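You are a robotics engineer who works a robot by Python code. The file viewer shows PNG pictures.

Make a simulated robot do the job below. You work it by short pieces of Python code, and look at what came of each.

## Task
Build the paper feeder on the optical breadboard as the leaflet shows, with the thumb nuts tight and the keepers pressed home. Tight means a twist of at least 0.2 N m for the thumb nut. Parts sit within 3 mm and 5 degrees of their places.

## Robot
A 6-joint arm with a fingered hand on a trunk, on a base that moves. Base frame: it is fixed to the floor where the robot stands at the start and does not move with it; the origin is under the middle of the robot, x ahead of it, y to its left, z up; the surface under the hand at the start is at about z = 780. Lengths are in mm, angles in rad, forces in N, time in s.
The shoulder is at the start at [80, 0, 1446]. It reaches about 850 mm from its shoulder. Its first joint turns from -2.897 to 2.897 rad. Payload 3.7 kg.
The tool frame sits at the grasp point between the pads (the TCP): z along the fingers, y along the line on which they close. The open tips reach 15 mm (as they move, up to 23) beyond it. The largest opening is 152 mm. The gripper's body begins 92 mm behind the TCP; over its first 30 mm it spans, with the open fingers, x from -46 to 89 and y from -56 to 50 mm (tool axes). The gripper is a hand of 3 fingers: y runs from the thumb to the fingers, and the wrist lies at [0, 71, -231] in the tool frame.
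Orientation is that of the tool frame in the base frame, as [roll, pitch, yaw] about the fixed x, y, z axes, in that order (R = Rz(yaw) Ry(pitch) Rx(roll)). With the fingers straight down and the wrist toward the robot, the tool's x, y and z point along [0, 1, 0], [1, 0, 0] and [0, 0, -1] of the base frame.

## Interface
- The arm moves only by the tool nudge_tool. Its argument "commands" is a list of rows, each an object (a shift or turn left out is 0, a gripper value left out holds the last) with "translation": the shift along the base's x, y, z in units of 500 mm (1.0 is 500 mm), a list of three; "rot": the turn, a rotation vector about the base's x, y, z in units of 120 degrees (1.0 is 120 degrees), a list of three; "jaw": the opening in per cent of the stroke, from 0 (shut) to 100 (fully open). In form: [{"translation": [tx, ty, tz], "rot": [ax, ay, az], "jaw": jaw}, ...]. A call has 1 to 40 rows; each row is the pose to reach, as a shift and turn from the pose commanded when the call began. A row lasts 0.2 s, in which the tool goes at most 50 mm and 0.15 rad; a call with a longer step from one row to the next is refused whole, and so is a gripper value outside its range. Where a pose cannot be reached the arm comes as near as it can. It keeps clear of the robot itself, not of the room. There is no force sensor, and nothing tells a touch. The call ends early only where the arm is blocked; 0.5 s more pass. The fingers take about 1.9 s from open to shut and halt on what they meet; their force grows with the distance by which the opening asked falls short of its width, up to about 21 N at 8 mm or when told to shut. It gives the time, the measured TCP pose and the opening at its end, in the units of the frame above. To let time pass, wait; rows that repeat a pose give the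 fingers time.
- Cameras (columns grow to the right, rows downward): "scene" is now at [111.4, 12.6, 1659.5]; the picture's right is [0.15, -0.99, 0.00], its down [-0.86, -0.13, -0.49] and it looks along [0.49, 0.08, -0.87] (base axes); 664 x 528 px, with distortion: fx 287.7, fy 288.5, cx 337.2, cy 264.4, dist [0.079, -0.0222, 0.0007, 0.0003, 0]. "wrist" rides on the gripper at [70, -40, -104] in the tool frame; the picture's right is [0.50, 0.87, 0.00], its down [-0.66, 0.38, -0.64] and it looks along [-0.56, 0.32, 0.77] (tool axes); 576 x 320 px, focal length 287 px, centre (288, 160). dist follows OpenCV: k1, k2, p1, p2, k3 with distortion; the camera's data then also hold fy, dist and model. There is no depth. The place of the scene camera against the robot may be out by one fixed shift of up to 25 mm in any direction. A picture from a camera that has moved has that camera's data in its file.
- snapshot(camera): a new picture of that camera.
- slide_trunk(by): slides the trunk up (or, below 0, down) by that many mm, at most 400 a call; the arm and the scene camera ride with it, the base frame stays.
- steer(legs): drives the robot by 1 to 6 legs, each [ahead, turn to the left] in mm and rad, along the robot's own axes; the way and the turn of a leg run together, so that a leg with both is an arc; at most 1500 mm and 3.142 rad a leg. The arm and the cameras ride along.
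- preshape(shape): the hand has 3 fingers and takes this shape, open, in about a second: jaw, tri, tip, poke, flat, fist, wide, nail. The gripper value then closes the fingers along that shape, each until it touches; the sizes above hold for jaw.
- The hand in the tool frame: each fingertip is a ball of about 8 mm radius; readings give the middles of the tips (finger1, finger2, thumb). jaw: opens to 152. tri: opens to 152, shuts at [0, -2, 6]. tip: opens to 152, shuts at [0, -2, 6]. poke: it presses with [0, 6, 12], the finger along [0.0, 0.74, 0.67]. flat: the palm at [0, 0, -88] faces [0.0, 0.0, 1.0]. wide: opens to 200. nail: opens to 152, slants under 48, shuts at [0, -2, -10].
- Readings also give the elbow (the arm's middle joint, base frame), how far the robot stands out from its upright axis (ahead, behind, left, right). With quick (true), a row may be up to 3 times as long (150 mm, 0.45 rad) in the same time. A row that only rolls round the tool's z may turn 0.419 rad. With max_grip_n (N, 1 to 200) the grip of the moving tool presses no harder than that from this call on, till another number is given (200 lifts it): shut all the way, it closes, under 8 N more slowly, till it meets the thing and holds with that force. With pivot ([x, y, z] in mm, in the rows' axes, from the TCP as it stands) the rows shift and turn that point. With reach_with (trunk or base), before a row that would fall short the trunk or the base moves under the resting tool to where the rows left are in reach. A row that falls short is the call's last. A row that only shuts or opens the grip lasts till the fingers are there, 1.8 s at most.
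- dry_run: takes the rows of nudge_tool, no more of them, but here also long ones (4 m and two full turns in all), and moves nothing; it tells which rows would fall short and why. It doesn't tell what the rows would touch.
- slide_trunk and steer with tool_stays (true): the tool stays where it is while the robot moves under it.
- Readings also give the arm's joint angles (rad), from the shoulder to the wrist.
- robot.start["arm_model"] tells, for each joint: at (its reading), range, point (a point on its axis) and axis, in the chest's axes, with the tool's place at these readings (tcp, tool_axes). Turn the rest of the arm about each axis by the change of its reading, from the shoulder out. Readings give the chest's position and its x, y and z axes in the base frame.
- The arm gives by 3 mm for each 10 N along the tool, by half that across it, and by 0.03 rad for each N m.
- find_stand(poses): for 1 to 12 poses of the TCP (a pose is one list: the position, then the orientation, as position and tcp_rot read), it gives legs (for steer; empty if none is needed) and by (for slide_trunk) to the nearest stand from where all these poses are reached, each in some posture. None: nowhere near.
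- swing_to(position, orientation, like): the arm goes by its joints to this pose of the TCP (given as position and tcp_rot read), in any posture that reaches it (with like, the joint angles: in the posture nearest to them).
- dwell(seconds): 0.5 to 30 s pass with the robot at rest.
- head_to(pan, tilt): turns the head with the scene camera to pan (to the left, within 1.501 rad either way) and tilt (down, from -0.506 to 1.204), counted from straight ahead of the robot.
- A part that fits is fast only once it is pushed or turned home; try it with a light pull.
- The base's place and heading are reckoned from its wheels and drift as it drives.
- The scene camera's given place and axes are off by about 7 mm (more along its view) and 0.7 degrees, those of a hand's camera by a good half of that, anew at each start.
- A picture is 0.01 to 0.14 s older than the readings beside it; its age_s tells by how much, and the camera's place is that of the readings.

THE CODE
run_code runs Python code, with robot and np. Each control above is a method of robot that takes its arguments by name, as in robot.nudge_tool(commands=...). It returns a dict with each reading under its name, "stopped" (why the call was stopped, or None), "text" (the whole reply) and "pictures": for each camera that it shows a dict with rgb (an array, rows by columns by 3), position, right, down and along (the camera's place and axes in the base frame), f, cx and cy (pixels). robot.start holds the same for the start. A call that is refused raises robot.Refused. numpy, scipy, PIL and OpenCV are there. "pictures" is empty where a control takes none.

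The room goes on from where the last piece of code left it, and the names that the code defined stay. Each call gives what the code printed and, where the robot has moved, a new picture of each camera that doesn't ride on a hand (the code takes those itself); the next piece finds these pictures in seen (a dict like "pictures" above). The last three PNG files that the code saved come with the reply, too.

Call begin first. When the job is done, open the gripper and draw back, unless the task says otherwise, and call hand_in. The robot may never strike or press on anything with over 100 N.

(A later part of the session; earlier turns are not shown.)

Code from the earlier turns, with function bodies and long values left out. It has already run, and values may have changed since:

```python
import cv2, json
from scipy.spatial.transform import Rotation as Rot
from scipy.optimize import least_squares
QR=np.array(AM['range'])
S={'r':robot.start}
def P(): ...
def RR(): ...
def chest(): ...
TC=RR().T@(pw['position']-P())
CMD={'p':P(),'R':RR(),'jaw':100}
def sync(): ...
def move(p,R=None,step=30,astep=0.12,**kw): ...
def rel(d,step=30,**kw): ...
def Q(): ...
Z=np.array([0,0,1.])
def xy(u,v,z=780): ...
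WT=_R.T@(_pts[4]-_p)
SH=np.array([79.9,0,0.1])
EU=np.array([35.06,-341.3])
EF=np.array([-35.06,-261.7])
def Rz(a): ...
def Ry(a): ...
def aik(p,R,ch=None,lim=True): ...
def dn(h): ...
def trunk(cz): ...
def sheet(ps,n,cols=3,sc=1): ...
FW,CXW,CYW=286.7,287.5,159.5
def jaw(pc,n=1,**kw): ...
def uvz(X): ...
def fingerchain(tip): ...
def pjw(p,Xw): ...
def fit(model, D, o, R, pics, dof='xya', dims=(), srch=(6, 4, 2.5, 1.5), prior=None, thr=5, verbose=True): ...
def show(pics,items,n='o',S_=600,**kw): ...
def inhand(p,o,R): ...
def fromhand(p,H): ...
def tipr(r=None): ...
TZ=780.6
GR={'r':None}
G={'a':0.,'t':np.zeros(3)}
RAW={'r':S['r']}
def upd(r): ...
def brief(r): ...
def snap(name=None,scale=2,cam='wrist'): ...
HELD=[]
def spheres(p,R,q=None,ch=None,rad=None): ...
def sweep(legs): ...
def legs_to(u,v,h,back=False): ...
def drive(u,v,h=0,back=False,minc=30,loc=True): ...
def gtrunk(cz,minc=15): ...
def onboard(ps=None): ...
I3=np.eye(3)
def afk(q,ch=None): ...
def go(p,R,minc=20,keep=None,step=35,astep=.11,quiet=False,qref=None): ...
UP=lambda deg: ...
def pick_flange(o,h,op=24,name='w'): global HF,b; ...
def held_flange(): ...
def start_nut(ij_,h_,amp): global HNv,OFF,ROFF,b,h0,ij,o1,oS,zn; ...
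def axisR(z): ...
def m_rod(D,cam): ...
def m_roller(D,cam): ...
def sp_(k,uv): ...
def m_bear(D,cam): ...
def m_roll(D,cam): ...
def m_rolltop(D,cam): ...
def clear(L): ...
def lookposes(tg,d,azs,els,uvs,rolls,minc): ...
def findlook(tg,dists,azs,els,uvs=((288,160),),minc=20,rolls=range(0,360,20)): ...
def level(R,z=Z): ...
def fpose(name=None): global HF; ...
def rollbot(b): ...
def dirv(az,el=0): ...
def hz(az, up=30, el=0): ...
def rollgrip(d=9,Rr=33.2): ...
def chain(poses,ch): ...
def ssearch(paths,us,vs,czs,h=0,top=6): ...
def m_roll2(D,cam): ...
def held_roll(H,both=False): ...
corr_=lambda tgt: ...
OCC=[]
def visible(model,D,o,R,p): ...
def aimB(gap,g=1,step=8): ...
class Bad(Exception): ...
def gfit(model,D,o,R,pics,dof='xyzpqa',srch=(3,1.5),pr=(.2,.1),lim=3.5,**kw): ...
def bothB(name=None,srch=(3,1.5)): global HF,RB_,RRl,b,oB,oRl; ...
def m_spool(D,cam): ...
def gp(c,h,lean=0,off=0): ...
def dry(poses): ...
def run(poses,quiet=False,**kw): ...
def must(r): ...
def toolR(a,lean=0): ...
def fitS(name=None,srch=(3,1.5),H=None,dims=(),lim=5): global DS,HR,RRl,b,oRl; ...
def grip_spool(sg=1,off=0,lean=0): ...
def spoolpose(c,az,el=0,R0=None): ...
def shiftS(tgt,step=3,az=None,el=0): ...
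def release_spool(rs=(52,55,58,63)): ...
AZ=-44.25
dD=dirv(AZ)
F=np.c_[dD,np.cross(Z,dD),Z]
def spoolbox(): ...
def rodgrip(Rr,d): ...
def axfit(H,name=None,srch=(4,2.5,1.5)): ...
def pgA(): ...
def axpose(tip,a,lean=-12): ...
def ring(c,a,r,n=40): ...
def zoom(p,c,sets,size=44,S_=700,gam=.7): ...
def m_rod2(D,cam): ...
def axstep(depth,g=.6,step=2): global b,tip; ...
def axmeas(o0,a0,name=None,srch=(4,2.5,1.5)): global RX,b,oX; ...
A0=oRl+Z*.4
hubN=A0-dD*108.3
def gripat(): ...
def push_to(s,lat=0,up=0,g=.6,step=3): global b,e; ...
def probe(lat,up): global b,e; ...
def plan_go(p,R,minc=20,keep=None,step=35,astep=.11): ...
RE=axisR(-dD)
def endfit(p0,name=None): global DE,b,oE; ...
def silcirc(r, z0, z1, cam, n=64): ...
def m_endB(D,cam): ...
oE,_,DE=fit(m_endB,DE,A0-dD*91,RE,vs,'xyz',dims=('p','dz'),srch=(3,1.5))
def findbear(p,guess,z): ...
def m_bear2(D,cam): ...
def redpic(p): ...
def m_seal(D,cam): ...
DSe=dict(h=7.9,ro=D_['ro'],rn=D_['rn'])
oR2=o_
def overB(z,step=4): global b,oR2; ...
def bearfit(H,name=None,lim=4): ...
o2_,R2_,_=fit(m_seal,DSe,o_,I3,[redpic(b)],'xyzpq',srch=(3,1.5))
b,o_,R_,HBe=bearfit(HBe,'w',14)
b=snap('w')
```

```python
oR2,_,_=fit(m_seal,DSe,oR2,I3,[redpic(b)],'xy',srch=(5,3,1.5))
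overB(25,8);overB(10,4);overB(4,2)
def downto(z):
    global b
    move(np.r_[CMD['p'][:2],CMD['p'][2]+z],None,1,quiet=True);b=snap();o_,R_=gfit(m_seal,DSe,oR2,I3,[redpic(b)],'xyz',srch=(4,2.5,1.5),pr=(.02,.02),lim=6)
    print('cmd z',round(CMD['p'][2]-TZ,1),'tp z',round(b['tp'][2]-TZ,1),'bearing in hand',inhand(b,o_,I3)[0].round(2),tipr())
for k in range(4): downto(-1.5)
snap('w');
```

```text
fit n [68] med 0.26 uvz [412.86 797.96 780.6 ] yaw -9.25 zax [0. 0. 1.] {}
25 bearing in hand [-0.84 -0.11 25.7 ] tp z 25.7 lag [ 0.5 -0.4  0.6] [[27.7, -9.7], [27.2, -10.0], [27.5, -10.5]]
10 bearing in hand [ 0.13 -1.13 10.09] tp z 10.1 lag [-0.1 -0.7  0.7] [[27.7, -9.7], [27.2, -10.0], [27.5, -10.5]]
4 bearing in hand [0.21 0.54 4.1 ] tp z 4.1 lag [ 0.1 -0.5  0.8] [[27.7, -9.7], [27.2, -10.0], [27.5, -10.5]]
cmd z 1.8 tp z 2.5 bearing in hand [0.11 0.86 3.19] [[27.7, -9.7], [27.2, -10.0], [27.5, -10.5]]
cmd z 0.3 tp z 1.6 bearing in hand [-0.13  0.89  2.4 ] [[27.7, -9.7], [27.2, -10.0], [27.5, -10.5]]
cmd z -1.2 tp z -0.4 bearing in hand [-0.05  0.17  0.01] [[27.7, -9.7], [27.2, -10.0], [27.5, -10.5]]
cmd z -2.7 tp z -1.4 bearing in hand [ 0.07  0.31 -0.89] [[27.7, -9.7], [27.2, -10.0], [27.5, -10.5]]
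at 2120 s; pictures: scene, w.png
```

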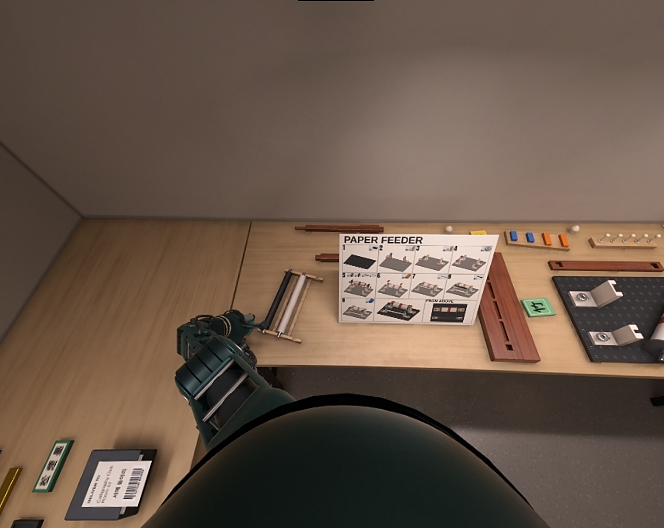

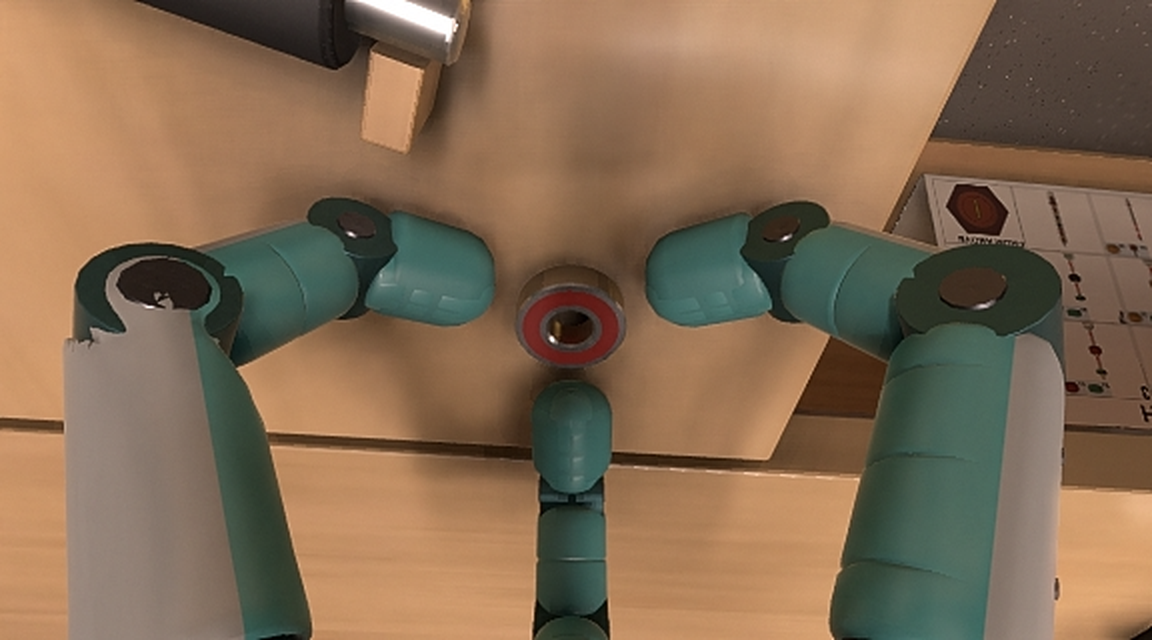

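```python
downto(-1.2)
r=jaw(0,8,max_grip_n=5);print(r['width'],tipr())
b=snap('z');o_,R_,_=fit(m_seal,DSe,oR2,I3,[redpic(b)],'xyzpq',srch=(5,3,1.5));HBe=inhand(b,o_,R_);print(HBe[0])
rel([0,0,16],8,quiet=True);print(tipr())
b,o_,R_,HBe=bearfit(HBe,'w',20);show([b],[(m_seal,DSe,o_,R_)],S_=700)
```

```text
cmd z -3.9 tp z -1.5 bearing in hand [-0.15  0.64 -1.12] [[27.7, -9.7], [27.2, -10.0], [27.5, -10.5]]
22.2 [[18.5, -10.2], [17.9, -10.9], [19.6, -10.3]]
fit n [61] med 0.06 uvz [414.77 798.86 779.94] yaw -9.26 zax [-0.001 -0.007  1.   ] {}
[-0.953  0.098 -0.546]
SHORT 7.3 0.003 None time_s: 2124.2
position: [-37.8, 858.5, 785.6]
tcp_rot: [-3.14, -0.002, -1.454]
width: 21.9
shape: nail
fingertips: [[15.5, 9.3, -10.4], [-15.3, 9.3, -10.9], [0.3, -19.1, -9.7]]
joint angles: [-0.909, 0.764, 0.0, 0.023, -0.958, -0.873, -1.124]
elbow: [-125.1, 690.8, 1228.6]
out of reach, approached as far as the arm can: row 2 (row 2: joint 3 at its end (1 is at the shoulder); short by 7.0 mm and 0.0 rad)
joints allow a turn about the tool's z of: [0.0, 0.0]
trunk travel left (down, up): [-808.0, 32.0]
robot x, y, heading: [-226.0, 393.2, 0.552]
stands out: [476.0, 268.0, 381.0, 304.0]
chest position: [-223.9, 389.8, 1448.3]
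chest axes: [[0.8525, 0.5227, 0.0], [-0.5227, 0.8525, -0.0001], [-0.0001, 0.0001, 1.0]]
head pan, tilt: [-0.002, 1.002]
Traceback (most recent call last):
  File "code202", line 4, in <module>
    rel([0,0,16],8,quiet=True);print(tipr())
    ~~~^^^^^^^^^^^^^^^^^^^^^^^
  File "code5", line 38, in rel
    def rel(d,step=30,**kw): return move(CMD['p']+np.array(d,float),None,step,**kw)
                                    ~~~~^^^^^^^^^^^^^^^^^^^^^^^^^^^^^^^^^^^^^^^^^^^
  File "code5", line 37, in move
    def move(p,R=None,step=30,astep=0.12,**kw): return run(lin(p,R,step,astep),**kw)
                                                       ~~~^^^^^^^^^^^^^^^^^^^^^^^^^^
  File "code155", line 12, in run
    print('SHORT',round(ep,1),round(ea,3),r['stopped'],r['text']);sync();raise Bad('move fell short')
                                                                         ^^^^^^^^^^^^^^^^^^^^^^^^^^^^
Bad: move fell short
at 2124 s; pictures: scene, z.png
```

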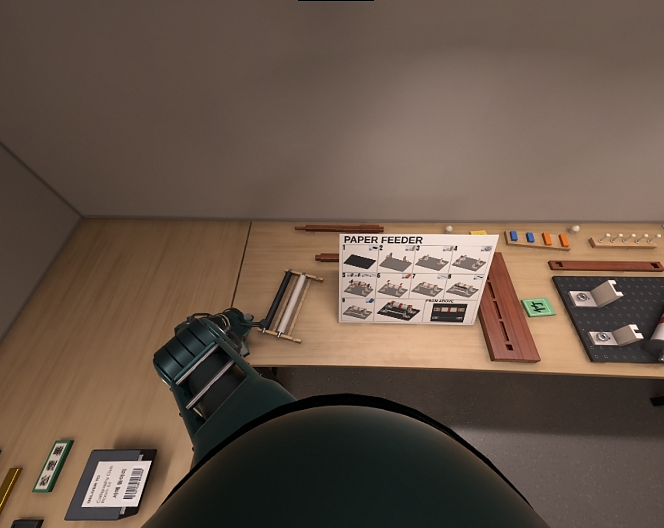

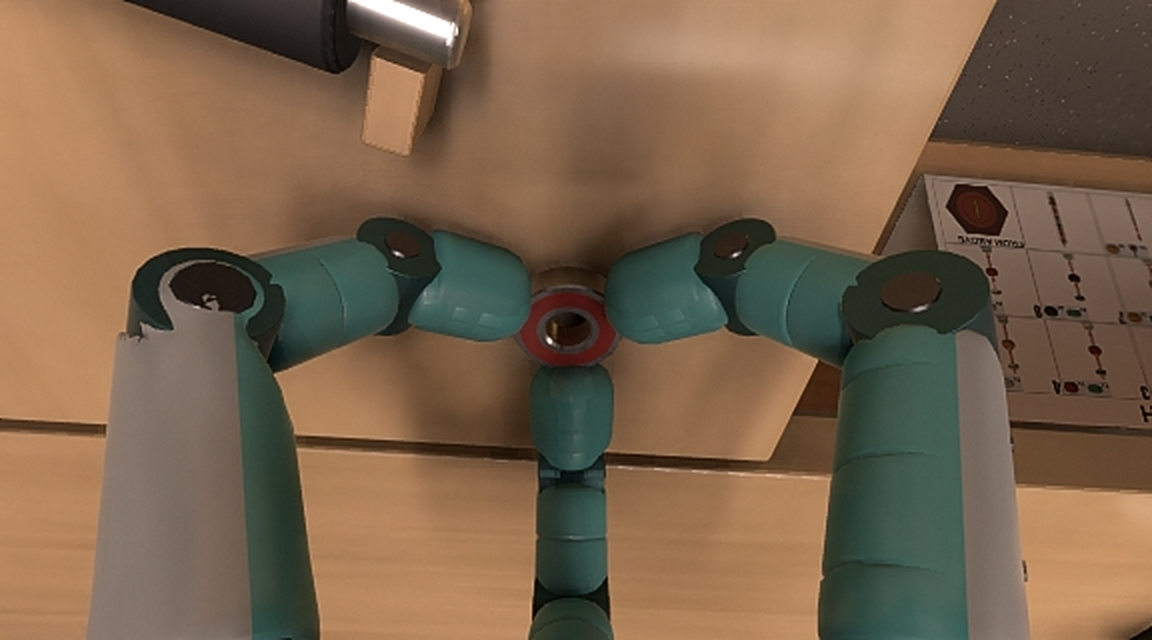

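```python
print(uvz(P()),Q().round(3),tipr())
b,o_,R_,HBe=bearfit(HBe,'w',20);show([b],[(m_seal,DSe,o_,R_)],S_=700)
```

```text
[415.04  799.684 785.6  ] [-0.909  0.764  0.     0.023 -0.958 -0.873 -1.124] [[18.1, -10.4], [17.9, -10.9], [19.1, -9.7]]
bearing in hand [-6.61  2.97  9.24] axis [-0.092  0.062 -0.994] z -4.3
at 2124 s; pictures: w.png, o.png
```

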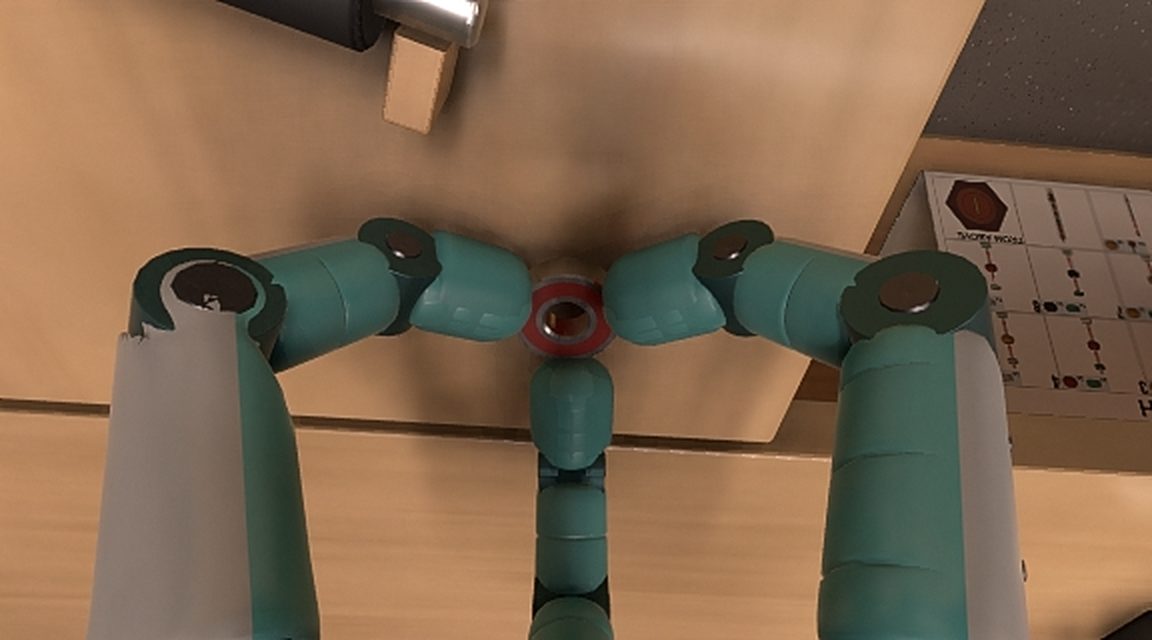

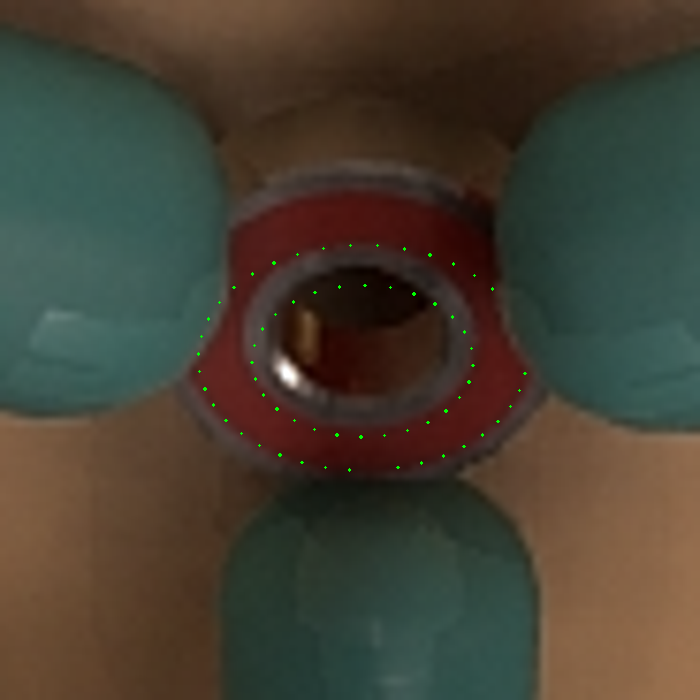

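```python
from scipy.special import expit
def sealfit(p,o,R,dof='xyzpq',verbose=True,pr=.0):
    a=p['rgb'].astype('f4');c=pjw(p,np.array([o+R[:,2]*7.9]))[0];n=38;u0,v0=int(c[0])-n,int(c[1])-n
    vv,uu=np.mgrid[max(v0,0):min(v0+2*n,320),max(u0,0):min(u0+2*n,576)];A=a[vv,uu]
    fing=cv2.dilate((A[...,1]>A[...,0]*1.12+1).astype('u1'),np.ones((3,3)))>0
    red=np.clip(((A[...,0]+2)/(A[...,1]+2)-1.6)/.9,0,1);uu,vv,red=uu[~fing],vv[~fing],red[~fing]
    d=np.outer((uu-CXW)/FW,p['right'])+np.outer((vv-CYW)/FW,p['down'])+p['along'];C=p['position'];idx=['xyzpq'.index(k) for k in dof]
    def un(x):
        e=np.zeros(6);e[idx]=x;R2=Rot.from_rotvec(e[3:]/12).as_matrix()@R;return o+R[:,2]*7.9+e[:3],R2
    def f(x,s):
        t,R2=un(x);nn=R2[:,2];X=C+d*(((t-C)@nn)/(d@nn))[:,None];r=np.linalg.norm(X-t,axis=1)
        return np.r_[expit((10.95-r)/s)*expit((r-7.35)/s)-red,x*np.array([pr,pr,pr,.5,.5])[idx]]
    x=np.zeros(len(idx))
    for s in(1.5,.6,.2): r=least_squares(f,x,args=(s,),loss='soft_l1',f_scale=.3);x=r.x
    t,R2=un(x);o2=t-R2[:,2]*7.9
    if verbose: print('seal rms',round(float(np.sqrt(np.mean(r.fun**2))),3),'in hand',inhand(p,o2,R2)[0].round(2),'axis',inhand(p,o2,R2)[1][:,2].round(3),'z',round(o2[2]-TZ,1))
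    return o2,R2
H0=(np.array([0,0,1.]),np.diag([1.,-1,-1]))
o_,R_=sealfit(b,*fromhand(b,H0));HBe=inhand(b,o_,R_)
upd(robot.dwell(seconds=3));b=snap();o_,R_=sealfit(b,*fromhand(b,HBe));HBe=inhand(b,o_,R_)
show([b],[(m_seal,DSe,o_,R_)],S_=700)
```

```text
seal rms 0.207 in hand [-0.68 -0.28  2.31] axis [ 0.024 -0.035 -0.999] z 2.7
seal rms 0.21 in hand [-0.58 -0.53  2.32] axis [ 0.038  0.002 -0.999] z 2.7
at 2127 s; pictures: scene, o.png
```

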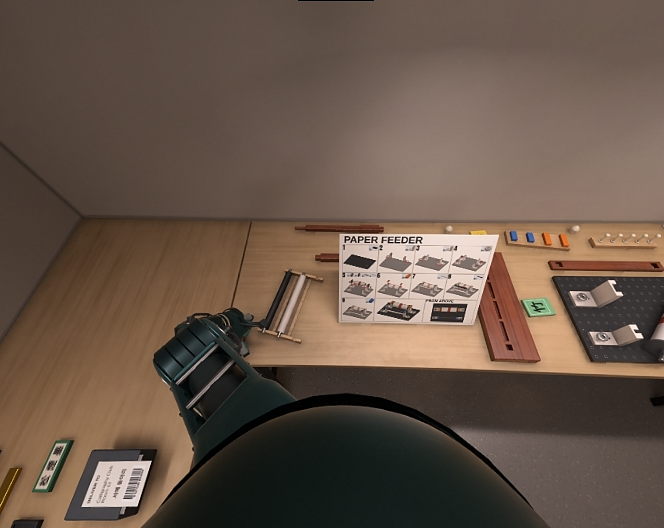

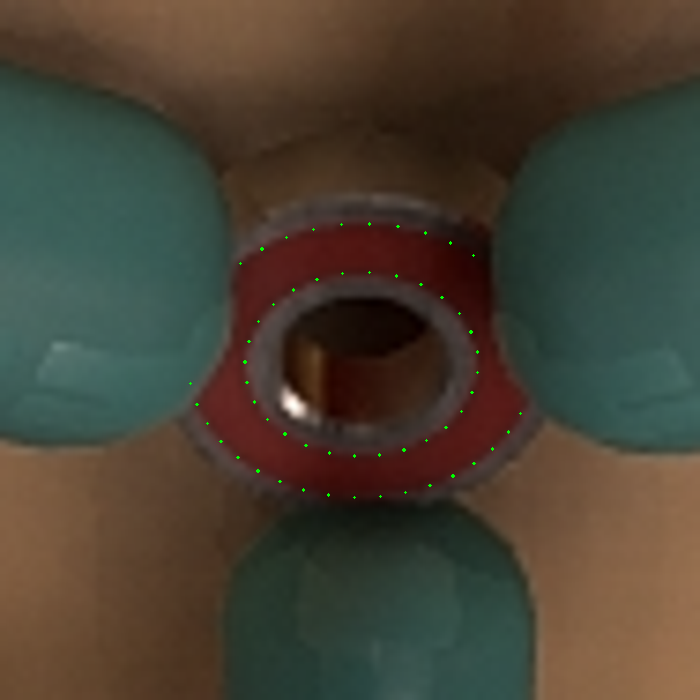

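```python
print(np.arctan2(EU[0],-EU[1])-np.arctan2(EF[0],-EF[1]))
trunk(1474);print(uvz(P()))
def swing(p,R,q):
    A=Rz(-G['a']);pr=A@(np.array(p)-G['t']);rr=Rot.from_matrix(A@R).as_euler('xyz')
    r=upd(robot.swing_to(position=[float(x) for x in pr],orientation=[float(x) for x in rr],like=[float(x) for x in q]));sync();brief(r);return r
A=Rz(-G['a']);print(A@(P()-G['t']),RAW['r']['position'],Rot.from_matrix(A@RR()).as_euler('xyz'),RAW['r']['tcp_rot'])
p=P()+Z*70;R=dn(155);q=[q for q in aik(p,R) if q[5]<0][0];print(q.round(2),Q().round(2))
print([round(float(afk(Q()+(q-Q())*t)[0][2]-TZ),1) for t in np.linspace(0,1,11)])
```

```text
0.23554303213381567
t2128 uvz [415.1 798.8 810.6] h 155.2 w 21.0 m 0.01 cz 1474  
[415.093 798.764 810.6  ]
[-37.23  857.714 810.6  ] [-37.2, 857.7, 810.6] [-3.14  -0.002 -1.454] [-3.14, -0.002, -1.454]
[-0.91  0.4   0.    1.07 -0.7  -1.35 -1.68] [-0.91  0.75  0.    0.04 -0.95 -0.88 -1.13]
[30.9, 34.2, 38.5, 43.6, 49.6, 56.3, 63.8, 71.9, 80.6, 90.0, 100.0]
at 2128 s; pictures: scene
```

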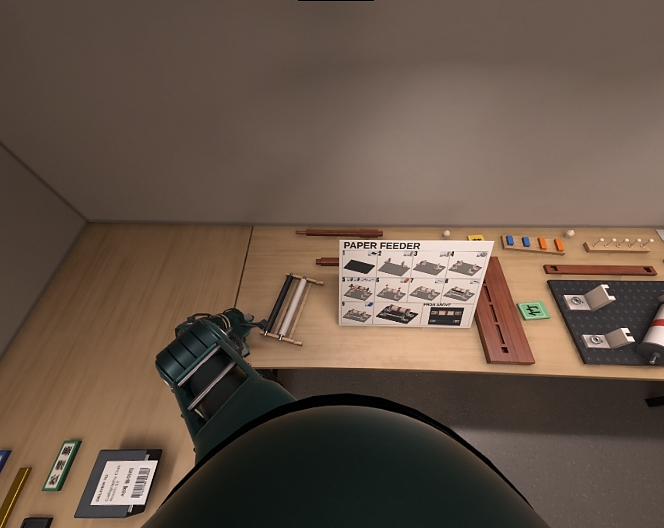

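```python
swing(p,R,q);print(Q().round(2))
QR[3,0]=0.33
b=snap('w');o_,R_=sealfit(b,*fromhand(b,HBe));HBe=inhand(b,o_,R_);print(tipr(),GR)
```

```text
t2131 uvz [415.6 798.4 880.9] h 155.0 w 21.0 m 0.66 cz 1475  
[-0.91  0.4   0.    1.07 -0.7  -1.35 -1.68]
seal rms 0.087 in hand [-0.56 -0.59  2.54] axis [ 0.017  0.014 -1.   ] z 97.8
[[17.7, -9.9], [18.6, -10.3], [19.1, -9.7]] {'r': None}
at 2131 s; pictures: scene, w.png
```

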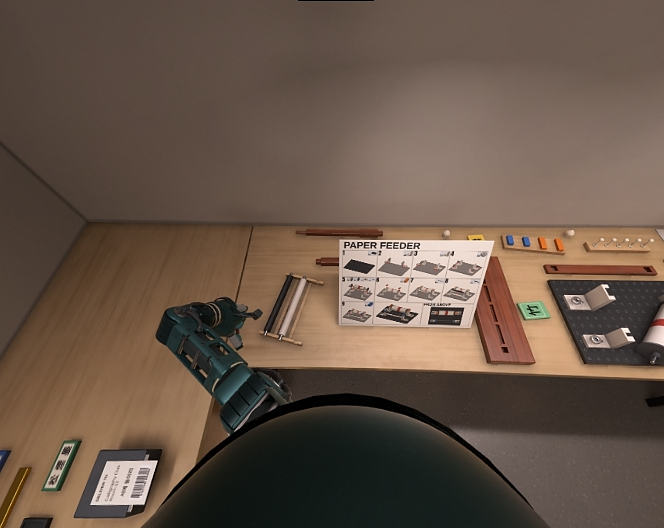

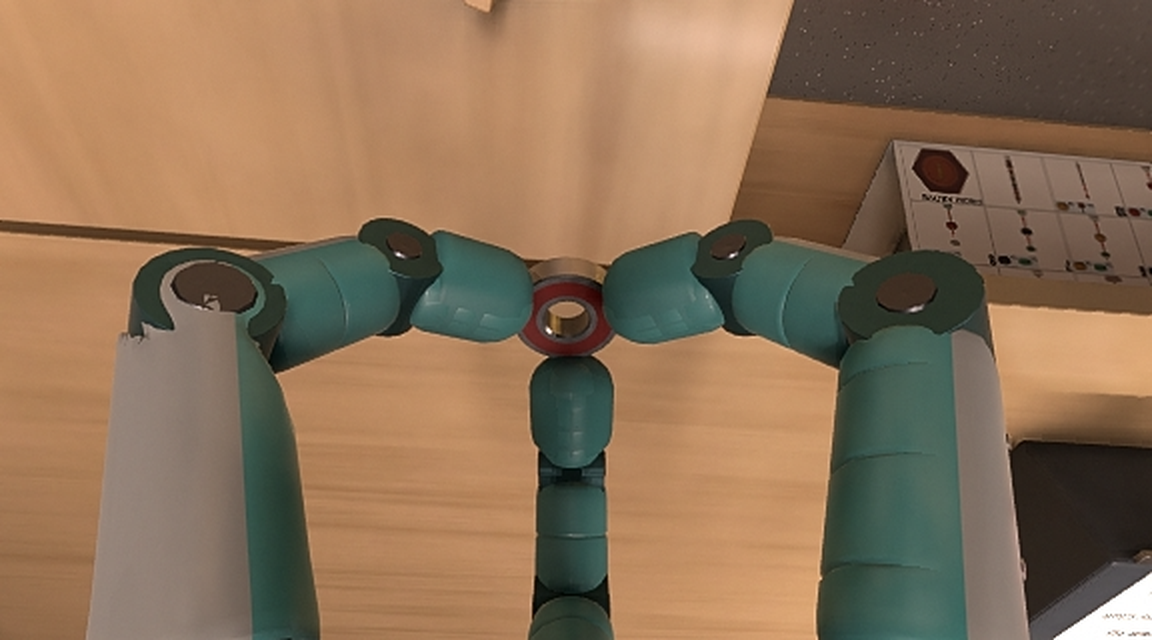

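```python
GR['z']=-10;GR['r']=19
def _sph1(p,R,q=None,ch=None,rad=None):
    if rad is None: rad=GR['r'] or 8+.76*CMD['jaw']
    L=[]
    for ang in(30,150,270):
        c=fingerchain(np.array([rad*np.cos(np.radians(ang)),rad*np.sin(np.radians(ang)),GR['z']]))
        L+=[(c[0][0],9),c[1],((c[1][0]+c[2][0])/2,12),c[2],(c[2][0]*.67+c[3][0]*.33,15),(c[2][0]*.33+c[3][0]*.67,17)]
    L+=[(np.array([0,0,-120.]),50),(np.array([73,-42,-112.]),24),(np.array([0,15,-170.]),50),(np.array([0,71,-231.]),58)]
    L=[(p+R@a,b) for a,b in L]
    if q is not None:
        c,C=ch if ch is not None else chest();M=C@Rz(-q[0])
        el=c+C@SH+M@Ry(-q[1])@[EU[0],0,EU[1]];wr=p+R@WT;sh=c+C@SH
        for t in np.linspace(0,1,7): L.append((el+(wr-el)*t,58))
        for t in np.linspace(0.4,1,4): L.append((sh+(el-sh)*t,70))
    return L
HELD[:]=[(np.array([0,0,-1.5]),13)]
for up in(30,20,15,10,0):
    RH=hz(AZ,up);c=clear(spheres(hubN-dD*3.5,RH,rad=26));print(up,{k:v for k,v in c.items() if v<30 and not k.startswith('sp')},ssearch([[(hubN-dD*s,RH) for s in(80,3)]],range(0,121,30),range(0,131,30),(1440,1410,1380),h=-44,top=3))
```

```text
30 {'table': 10, 'board': -9, 'nL': 11, 'axle': -13} [(0.8, 60, 0, 1380, [0.8]), (0.74, 30, 0, 1380, [0.74]), (0.72, 60, 30, 1380, [0.72])]
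20 {'table': 11, 'board': 2, 'nL': 8, 'axle': -13} [(0.7, 60, 0, 1380, [0.7]), (0.68, 30, 0, 1380, [0.68]), (0.63, 0, 0, 1380, [0.63])]
15 {'table': 7, 'board': 8, 'nL': 7, 'axle': -13} [(0.65, 60, 0, 1380, [0.65]), (0.63, 30, 0, 1380, [0.63]), (0.58, 0, 0, 1380, [0.58])]
10 {'table': 3, 'board': 12, 'nL': 6, 'axle': -13} [(0.61, 60, 0, 1380, [0.61]), (0.57, 30, 0, 1380, [0.57]), (0.52, 0, 0, 1380, [0.52])]
0 {'table': -5, 'board': 9, 'nL': 5, 'axle': -13} [(0.49, 60, 0, 1380, [0.49]), (0.45, 30, 0, 1380, [0.45]), (0.38, 90, 30, 1380, [0.38])]
at 2131 s; pictures: none, as the robot has not moved
```

```python
must(go(xy(440,600,1000),dn(130),25,keep=UP(30),step=20,astep=.07))
b=snap();o_,R_=sealfit(b,*fromhand(b,HBe));HBe=inhand(b,o_,R_)
legs=legs_to(65,8,-44);print(legs,sweep(legs))
must(drive(65,8,-44))
b=snap('w');o_,R_=sealfit(b,*fromhand(b,HBe));HBe=inhand(b,o_,R_)
```

```text
t2133 uvz [ 439.   600.8 1001.6] h 130.1 w 21.2 m 0.21 cz 1475  
seal rms 0.109 in hand [-1.42 -0.16  3.34] axis [ 0.037  0.002 -0.999] z 217.7
[[0, -1.4638860049664617], [496.5114343507614, 0], [0, 0.6943649126110403]] {'column': 57}
{'column': 57}  loc: inl 256 / 817 vspan -960.0 433.0 shift [  4.4 -10.5] turn -0.44
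base [77.  6.] -43.4
seal rms 0.127 in hand [-0.63 -0.96  1.9 ] axis [ 0.008  0.006 -1.   ] z 218.0
at 2142 s; pictures: scene, w.png
```

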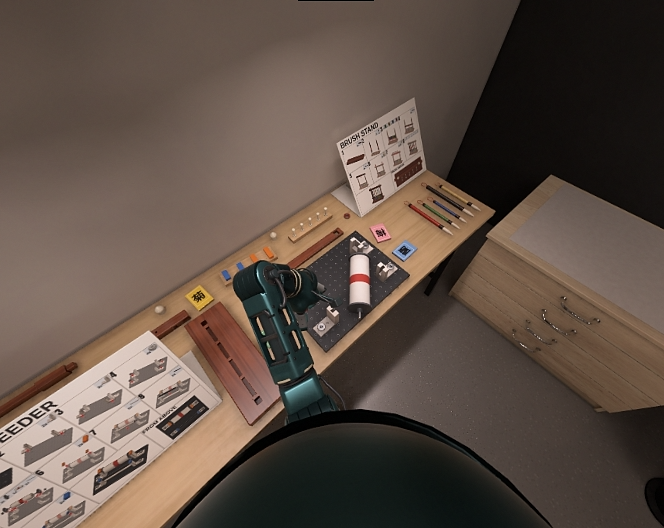

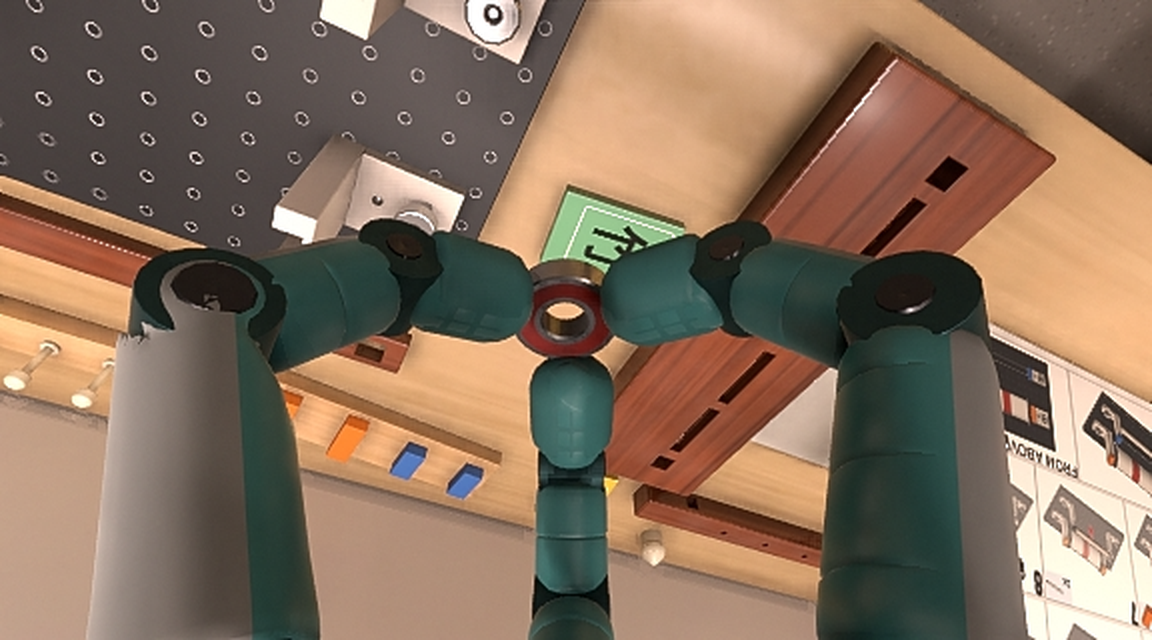

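```python
HBe=(np.array([-.7,-.6,2.4]),np.diag([1.,-1,-1]))
b=onboard([snap()])
must(gtrunk(1392))
RH=hz(AZ,15);endP=A0-dD*(91.2+16.8+19.6)-Z*.6
pH=endP-dD*35-RH@HBe[0]
pa=plan_go(pH,RH,15,step=20,astep=.07);print(len(pa),dry(pa[:39]+[(endP+dD*16,RH)]) if len(pa)<40 else dry(pa[::2][:38]+[pa[-1],(endP+dD*16,RH)]))
run(pa)
b=snap('w');o_,R_=sealfit(b,*fromhand(b,HBe))
oE,_,DE=fit(m_endB,DE,A0-dD*91.2,RE,[b],'xyz',dims=('p',),srch=(4,2.5,1.5));print(F.T@(oE-A0));show([b],[(m_endB,DE,oE,RE),(m_seal,DSe,o_,R_)],S_=800)
```

```text
board shift [ 3.1 -0.6 -0. ] 0.1 rings [40] med 0.07
t2144 uvz [ 456.  -208.9  918.8] h 86.9 w 21.2 m 0.22 cz 1392  
[[-0.48  0.16  0.    1.88 -0.69 -1.8  -2.04]
 [-0.48  0.16  0.    1.88 -0.69 -1.8  -2.04]
 [ 0.46 -0.04  0.    1.47  1.17 -1.39 -1.16]
 [ 0.57 -0.13  0.    1.37  1.34 -1.37 -1.22]
 [ 0.62 -0.17  0.    1.33  1.41 -1.37 -1.24]
 [ 0.62 -0.17  0.    1.33  1.41 -1.37 -1.24]
 [ 0.76 -0.13  0.    1.02  1.53 -1.35 -0.87]
 [ 0.76 -0.13  0.    1.01  1.53 -1.35 -0.87]]
48 would fall short: row 22, 23, 24, 25, 26 (row 22: joint 4 at its end (1 is at the shoulder); short by 5.0 mm and 1.012 rad; another posture of the arm reaches the last pose; with reach_with the robot looks for a place from which the rows are in reach)
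fingertips at the last pose, as now bent (base frame): [[539.0, -143.0, 853.0], [538.0, -151.0, 823.0], [545.0, -120.0, 831.0]]
t2155 uvz [ 354.  -331.4  836.4] h -134.4 w 19.6 m 0.65 cz 1392  
seal rms 0.16 in hand [-0.23 -1.17  2.29] axis [ 0.044  0.012 -0.999] z 55.3
fit n [122] med 0.18 uvz [ 408.24 -380.69  837.25] yaw 45.75 zax [-0.819  0.574  0.   ] {'p': 19.6}
[-91.134   0.798  -0.677]
at 2155 s; pictures: scene, w.png, o.png
```

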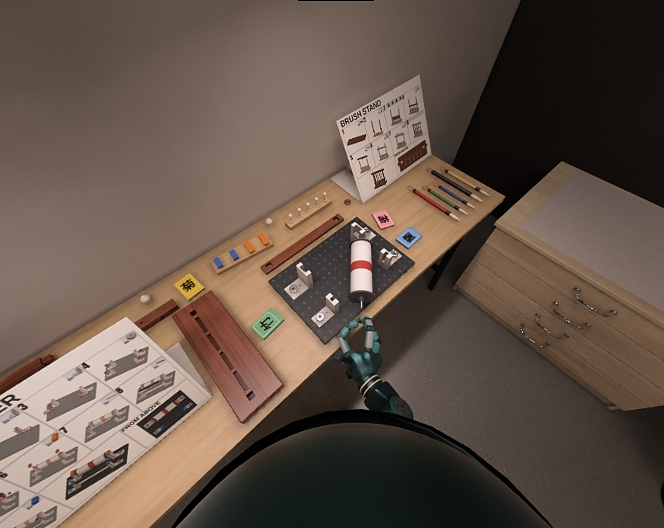

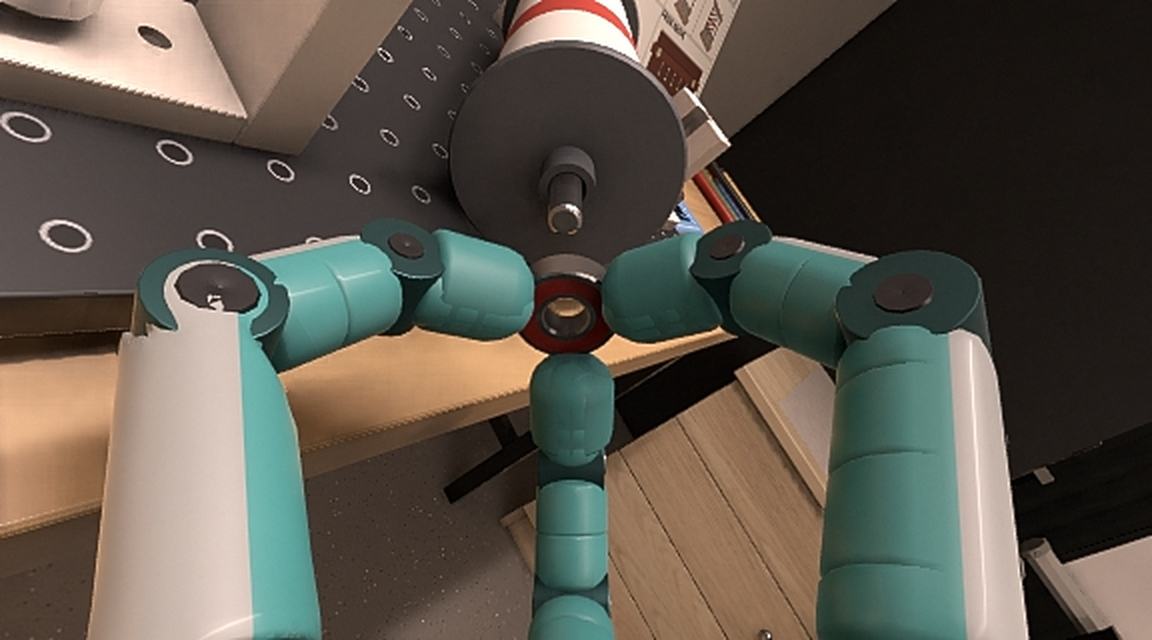

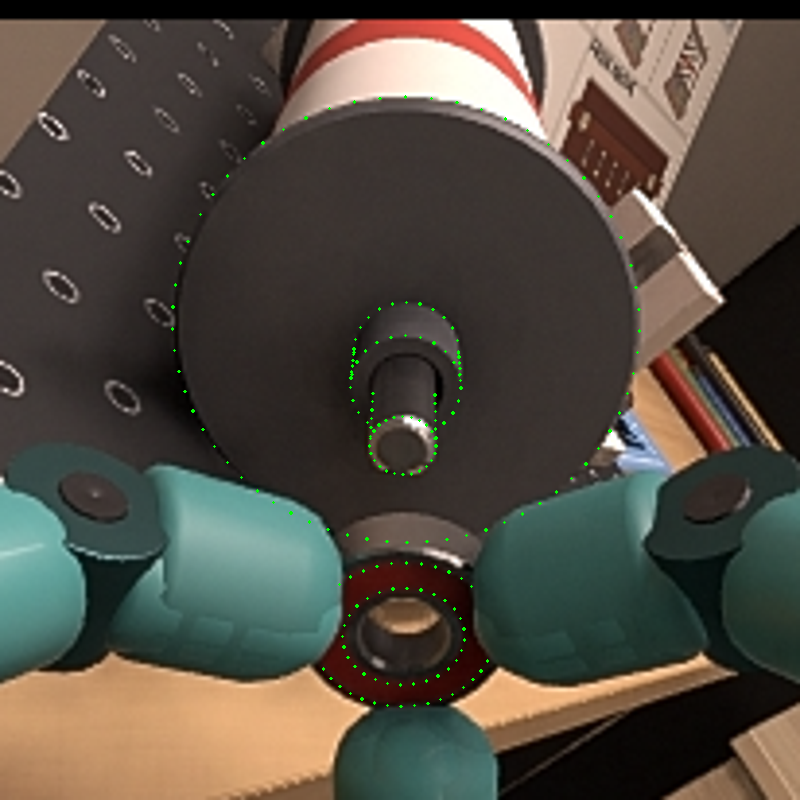

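```python
def tipcentre(p):
    t=np.array(p['tips']);A_=2*(t[1:,:2]-t[0,:2]);c=np.linalg.solve(A_,(t[1:,:2]**2).sum(1)-(t[0,:2]**2).sum());return c,np.hypot(*(t[0,:2]-c))
def bearhand(p):
    # ray from the picture, depth from the centre of the three tips
    o,R=sealfit(p,*fromhand(p,HBe),verbose=False);H=inhand(p,o,R);top=H[0]+H[1][:,2]*7.9;d=top-TC;c,r=tipcentre(p)
    s=1+0.7*((c-top[:2])@d[:2])/(d[:2]@d[:2]);top2=TC+d*s;return top2+np.array([0,0,7.9]),H[0],c,r
def bearE(name=None):
    global b,oE,HBe,eB
    b=snap(name);h,hraw,c,r=bearhand(b);HBe=(h,HBe[1])
    OCC[:]=[(*fromhand(b,HBe),[('cyl',(0,0,0),14,-.5,8.5,2)])]
    try: oE,_=gfit(m_endB,DE,oE,RE,[b],'xyz',srch=(3,1.5),pr=(.05,.05),lim=5)
    finally: OCC.clear()
    endP=oE-dD*(16.8+DE['p'])-Z*DE['dz'];eB=F.T@(fromhand(b,HBe)[0]-endP)
    print('bearing front vs axle end',eB.round(2),'in hand',h.round(1),hraw.round(1),'tips',c.round(1),round(r,1),'lag',(F.T@(b['tp']-CMD['p'])).round(1));return eB
def bstep(d,g=.8,step=3): move(CMD['p']+dD*(d-eB[0])-g*(F[:,1]*eB[1]+Z*eB[2]),None,step,quiet=True);return bearE()
bearE();bstep(-18,1,5);bstep(-9);bstep(-4,.7,2)
show([b],[(m_endB,DE,oE,RE),(m_seal,DSe,*fromhand(b,HBe))],S_=800)
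```

```text
bearing front vs axle end [-34.12  -1.69  -0.9 ] in hand [-0.2 -0.9  2.7] [-0.3 -1.2  2.3] tips [-0.  -0.3] 18.0 lag [ 0.7 -1.3 -1.8]
bearing front vs axle end [-18.05   0.07  -0.52] in hand [-0.2 -0.9  2.8] [-0.3 -1.1  2.5] tips [-0.  -0.3] 18.0 lag [ 0.  -0.6 -3.2]
bearing front vs axle end [-8.05  0.16 -0.37] in hand [-0.3 -0.8  3. ] [ 0.1 -1.2  2.2] tips [-0.3 -0.2] 18.1 lag [ 1.2 -0.2 -1.9]
bearing front vs axle end [-4.3   0.45  1.03] in hand [-0.2 -0.7  3.2] [-0.1 -0.9  2.8] tips [-0.4 -0.6] 17.7 lag [-0.5  0.8 -0.8]
at 2158 s; pictures: scene, o.png
```

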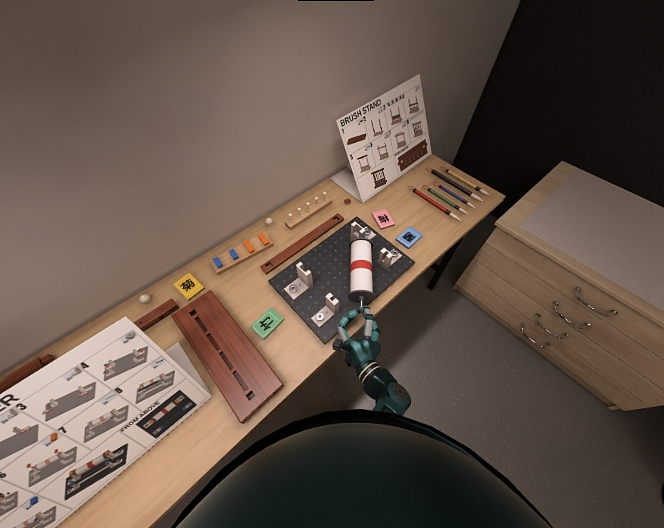

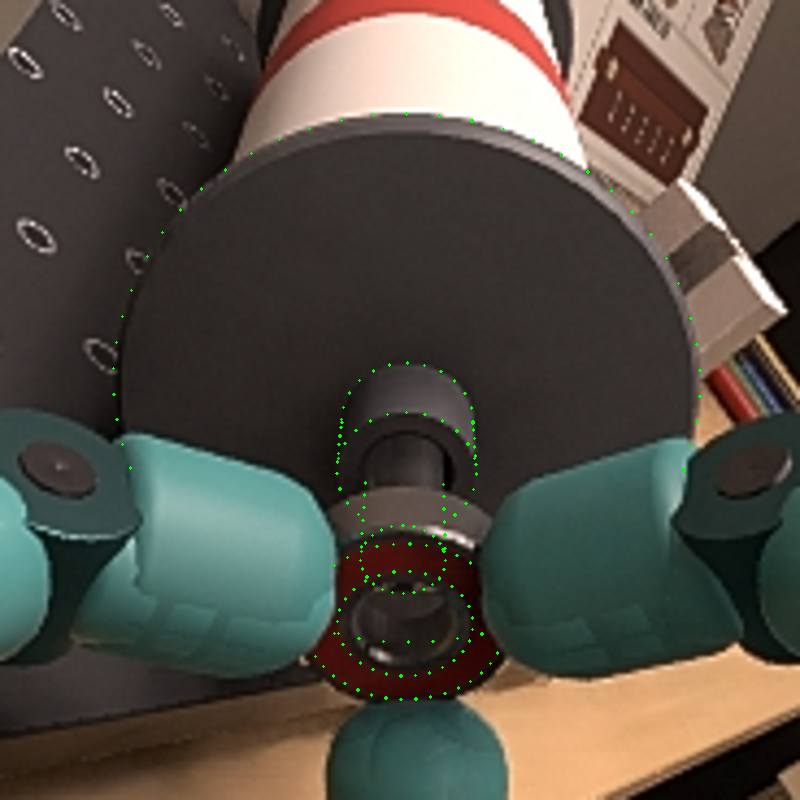

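```python
ims=[]
for d_ in(-1.5,1.5,4.5,8,13,17.5):
    e=bstep(d_,.7 if d_<2 else .3,1.5);ims.append(zoom(b,fromhand(b,HBe)[0],[],size=90,S_=450))
    if e[0]<d_-3: print('blocked?');break
sheet(ims,'z',cols=3)
```

```text
bearing front vs axle end [-1.6   0.56 -0.13] in hand [-0.3 -0.8  2.8] [ 0.7 -1.5  1.2] tips [-0.6 -0.2] 18.1 lag [-0.1  0.1 -0.6]
bearing front vs axle end [ 1.89 -0.89  0.29] in hand [-0.5 -0.5  3.3] [-0.1 -0.8  2.6] tips [-0.6 -0.2] 18.1 lag [-0.5 -1.  -0.7]
bearing front vs axle end [ 4.83 -0.65 -0.13] in hand [-0.4 -0.7  3.3] [ 0.3 -1.2  2.2] tips [-0.6 -0.2] 18.1 lag [-0.4 -0.7 -2.6]
bearing front vs axle end [ 9.9  -0.04  1.08] in hand [-0.4 -0.9  3.3] [ 0.8 -1.5  1.6] tips [-0.8 -0.3] 18.0 lag [ 0.4 -0.7 -0.6]
bearing front vs axle end [10.42  1.64  1.24] in hand [-0.6 -0.7  3.6] [ 0.1 -1.2  2.5] tips [-0.8 -0.3] 18.0 lag [ 0.9 -0.4 -0.6]
bearing front vs axle end [-28.42   5.23  49.27] in hand [ 50.2   6.2 -43. ] [ 74.2 -31.1 -88.5] tips [-1.  -1.5] 14.5 lag [ 0.9 -2.2 -1.7]
blocked?
at 2165 s; pictures: scene, z.png
```

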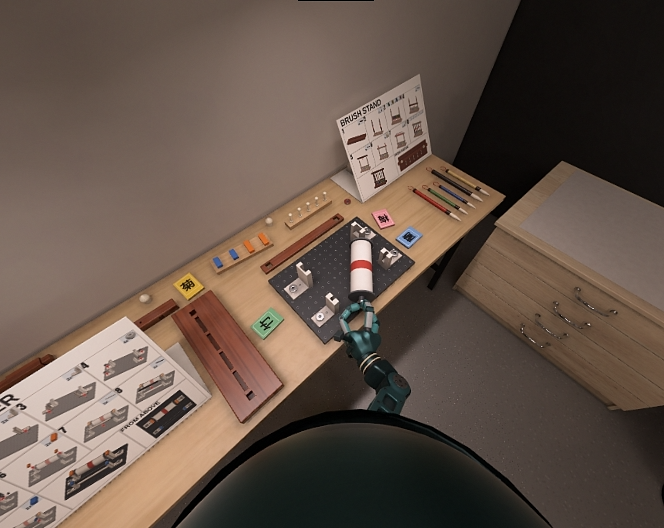

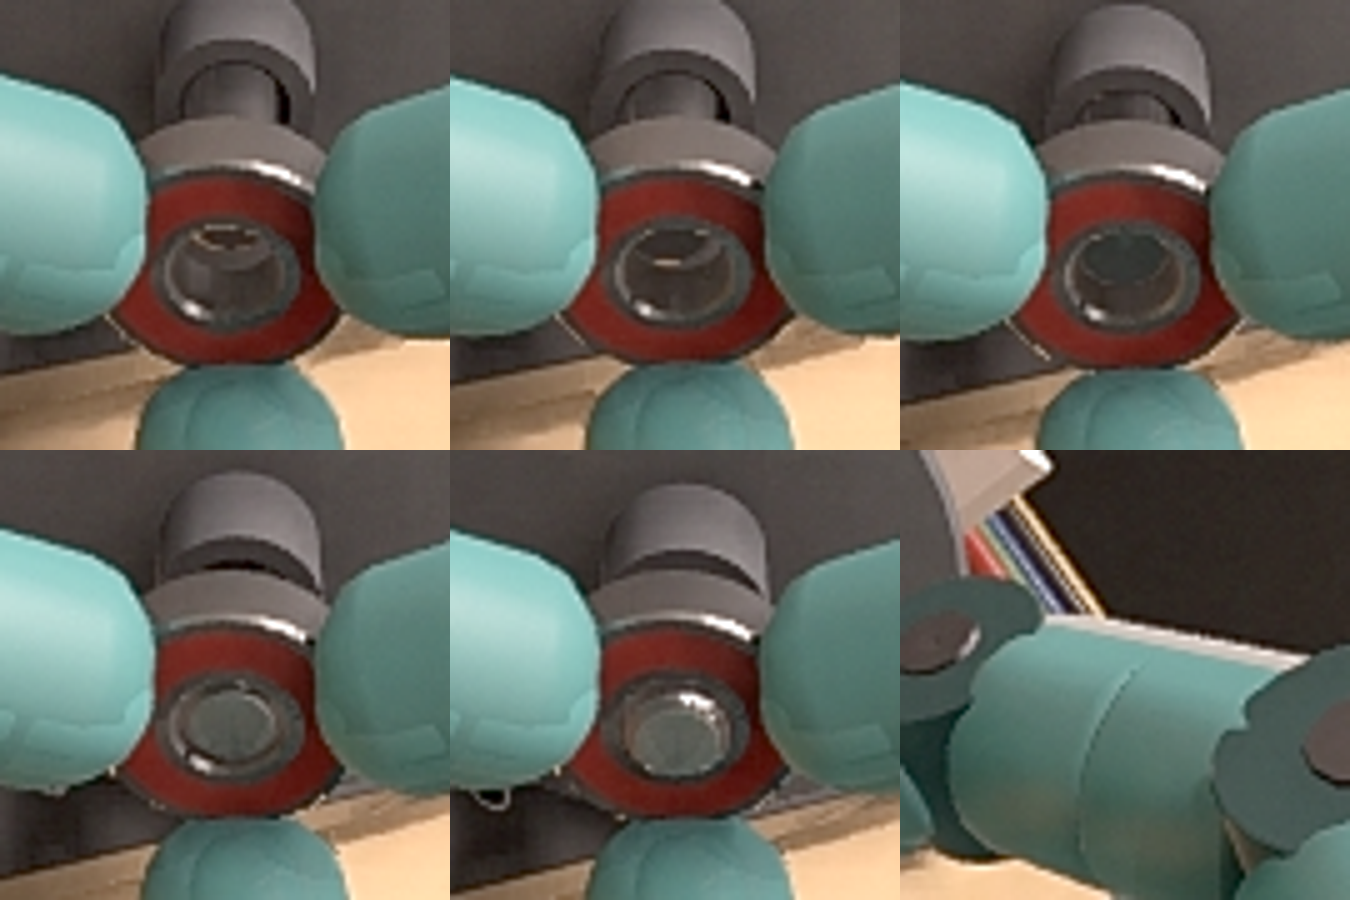

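```python
b=snap('w');print(tipr(),S['r']['width']);sheet([zoom(b,P()+dD*4,[],size=110,S_=800)],'z',cols=1)
```

```text
[[12.9, -12.0], [14.5, -11.8], [16.0, -10.8]] 16.7
at 2165 s; pictures: w.png, z.png
```

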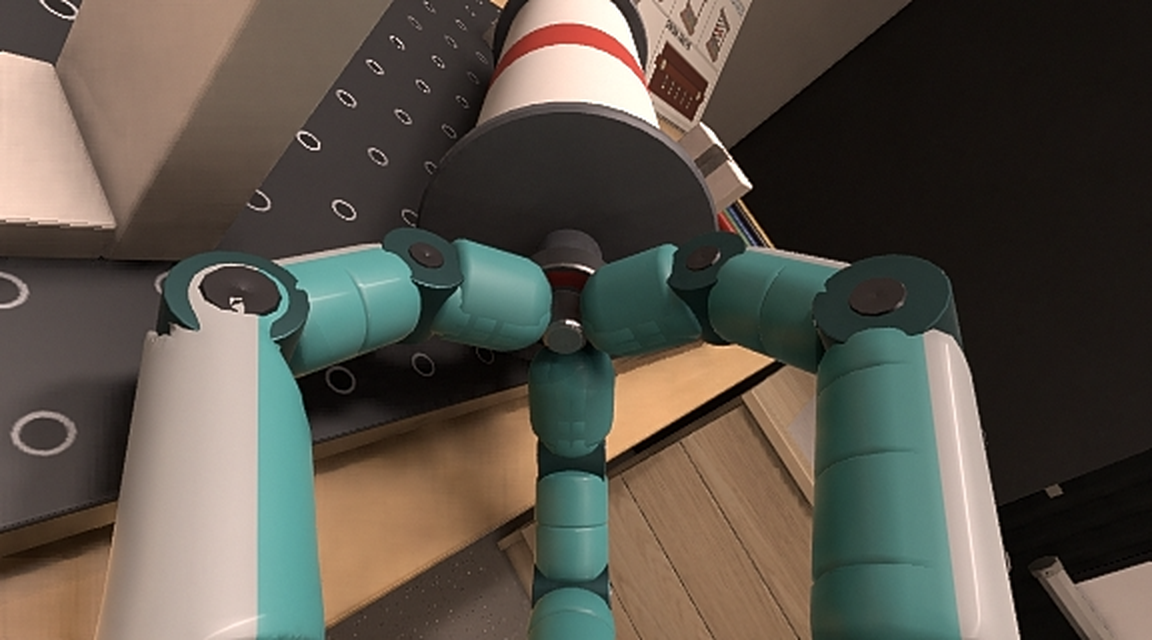

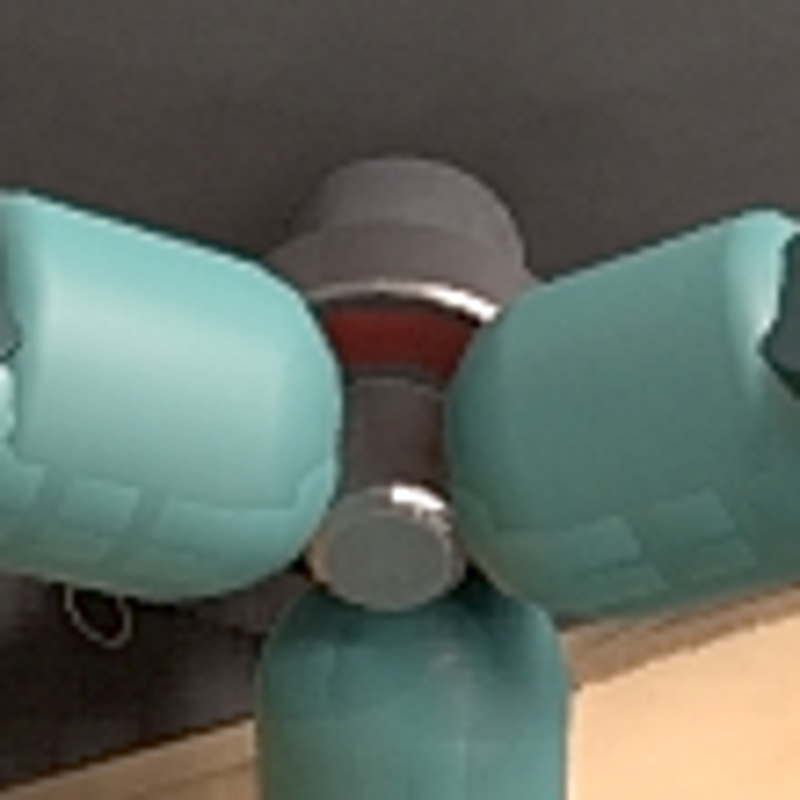

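```python
HELD.clear();rel(-dD*1.5,1.5,quiet=True)
jaw(16,4);print(tipr())
rel(-dD*18,4,quiet=True);jaw(24,3);rel(-dD*18,6,quiet=True)
b=snap('w');o_,R_=sealfit(b,A0-dD*108.5-Z*1.0,axisR(-dD),'xyz');print(F.T@(o_-A0))
sheet([zoom(b,A0-dD*112,[],size=70,S_=800)],'z',cols=1)
```

```text
[[19.8, -10.0], [20.9, -9.7], [20.9, -9.8]]
seal rms 0.141 in hand [ 0.96 -1.41 40.57] axis [ 0.     0.002 -1.   ] z 56.1
[-110.496    1.411   -1.243]
at 2171 s; pictures: scene, w.png, z.png
```

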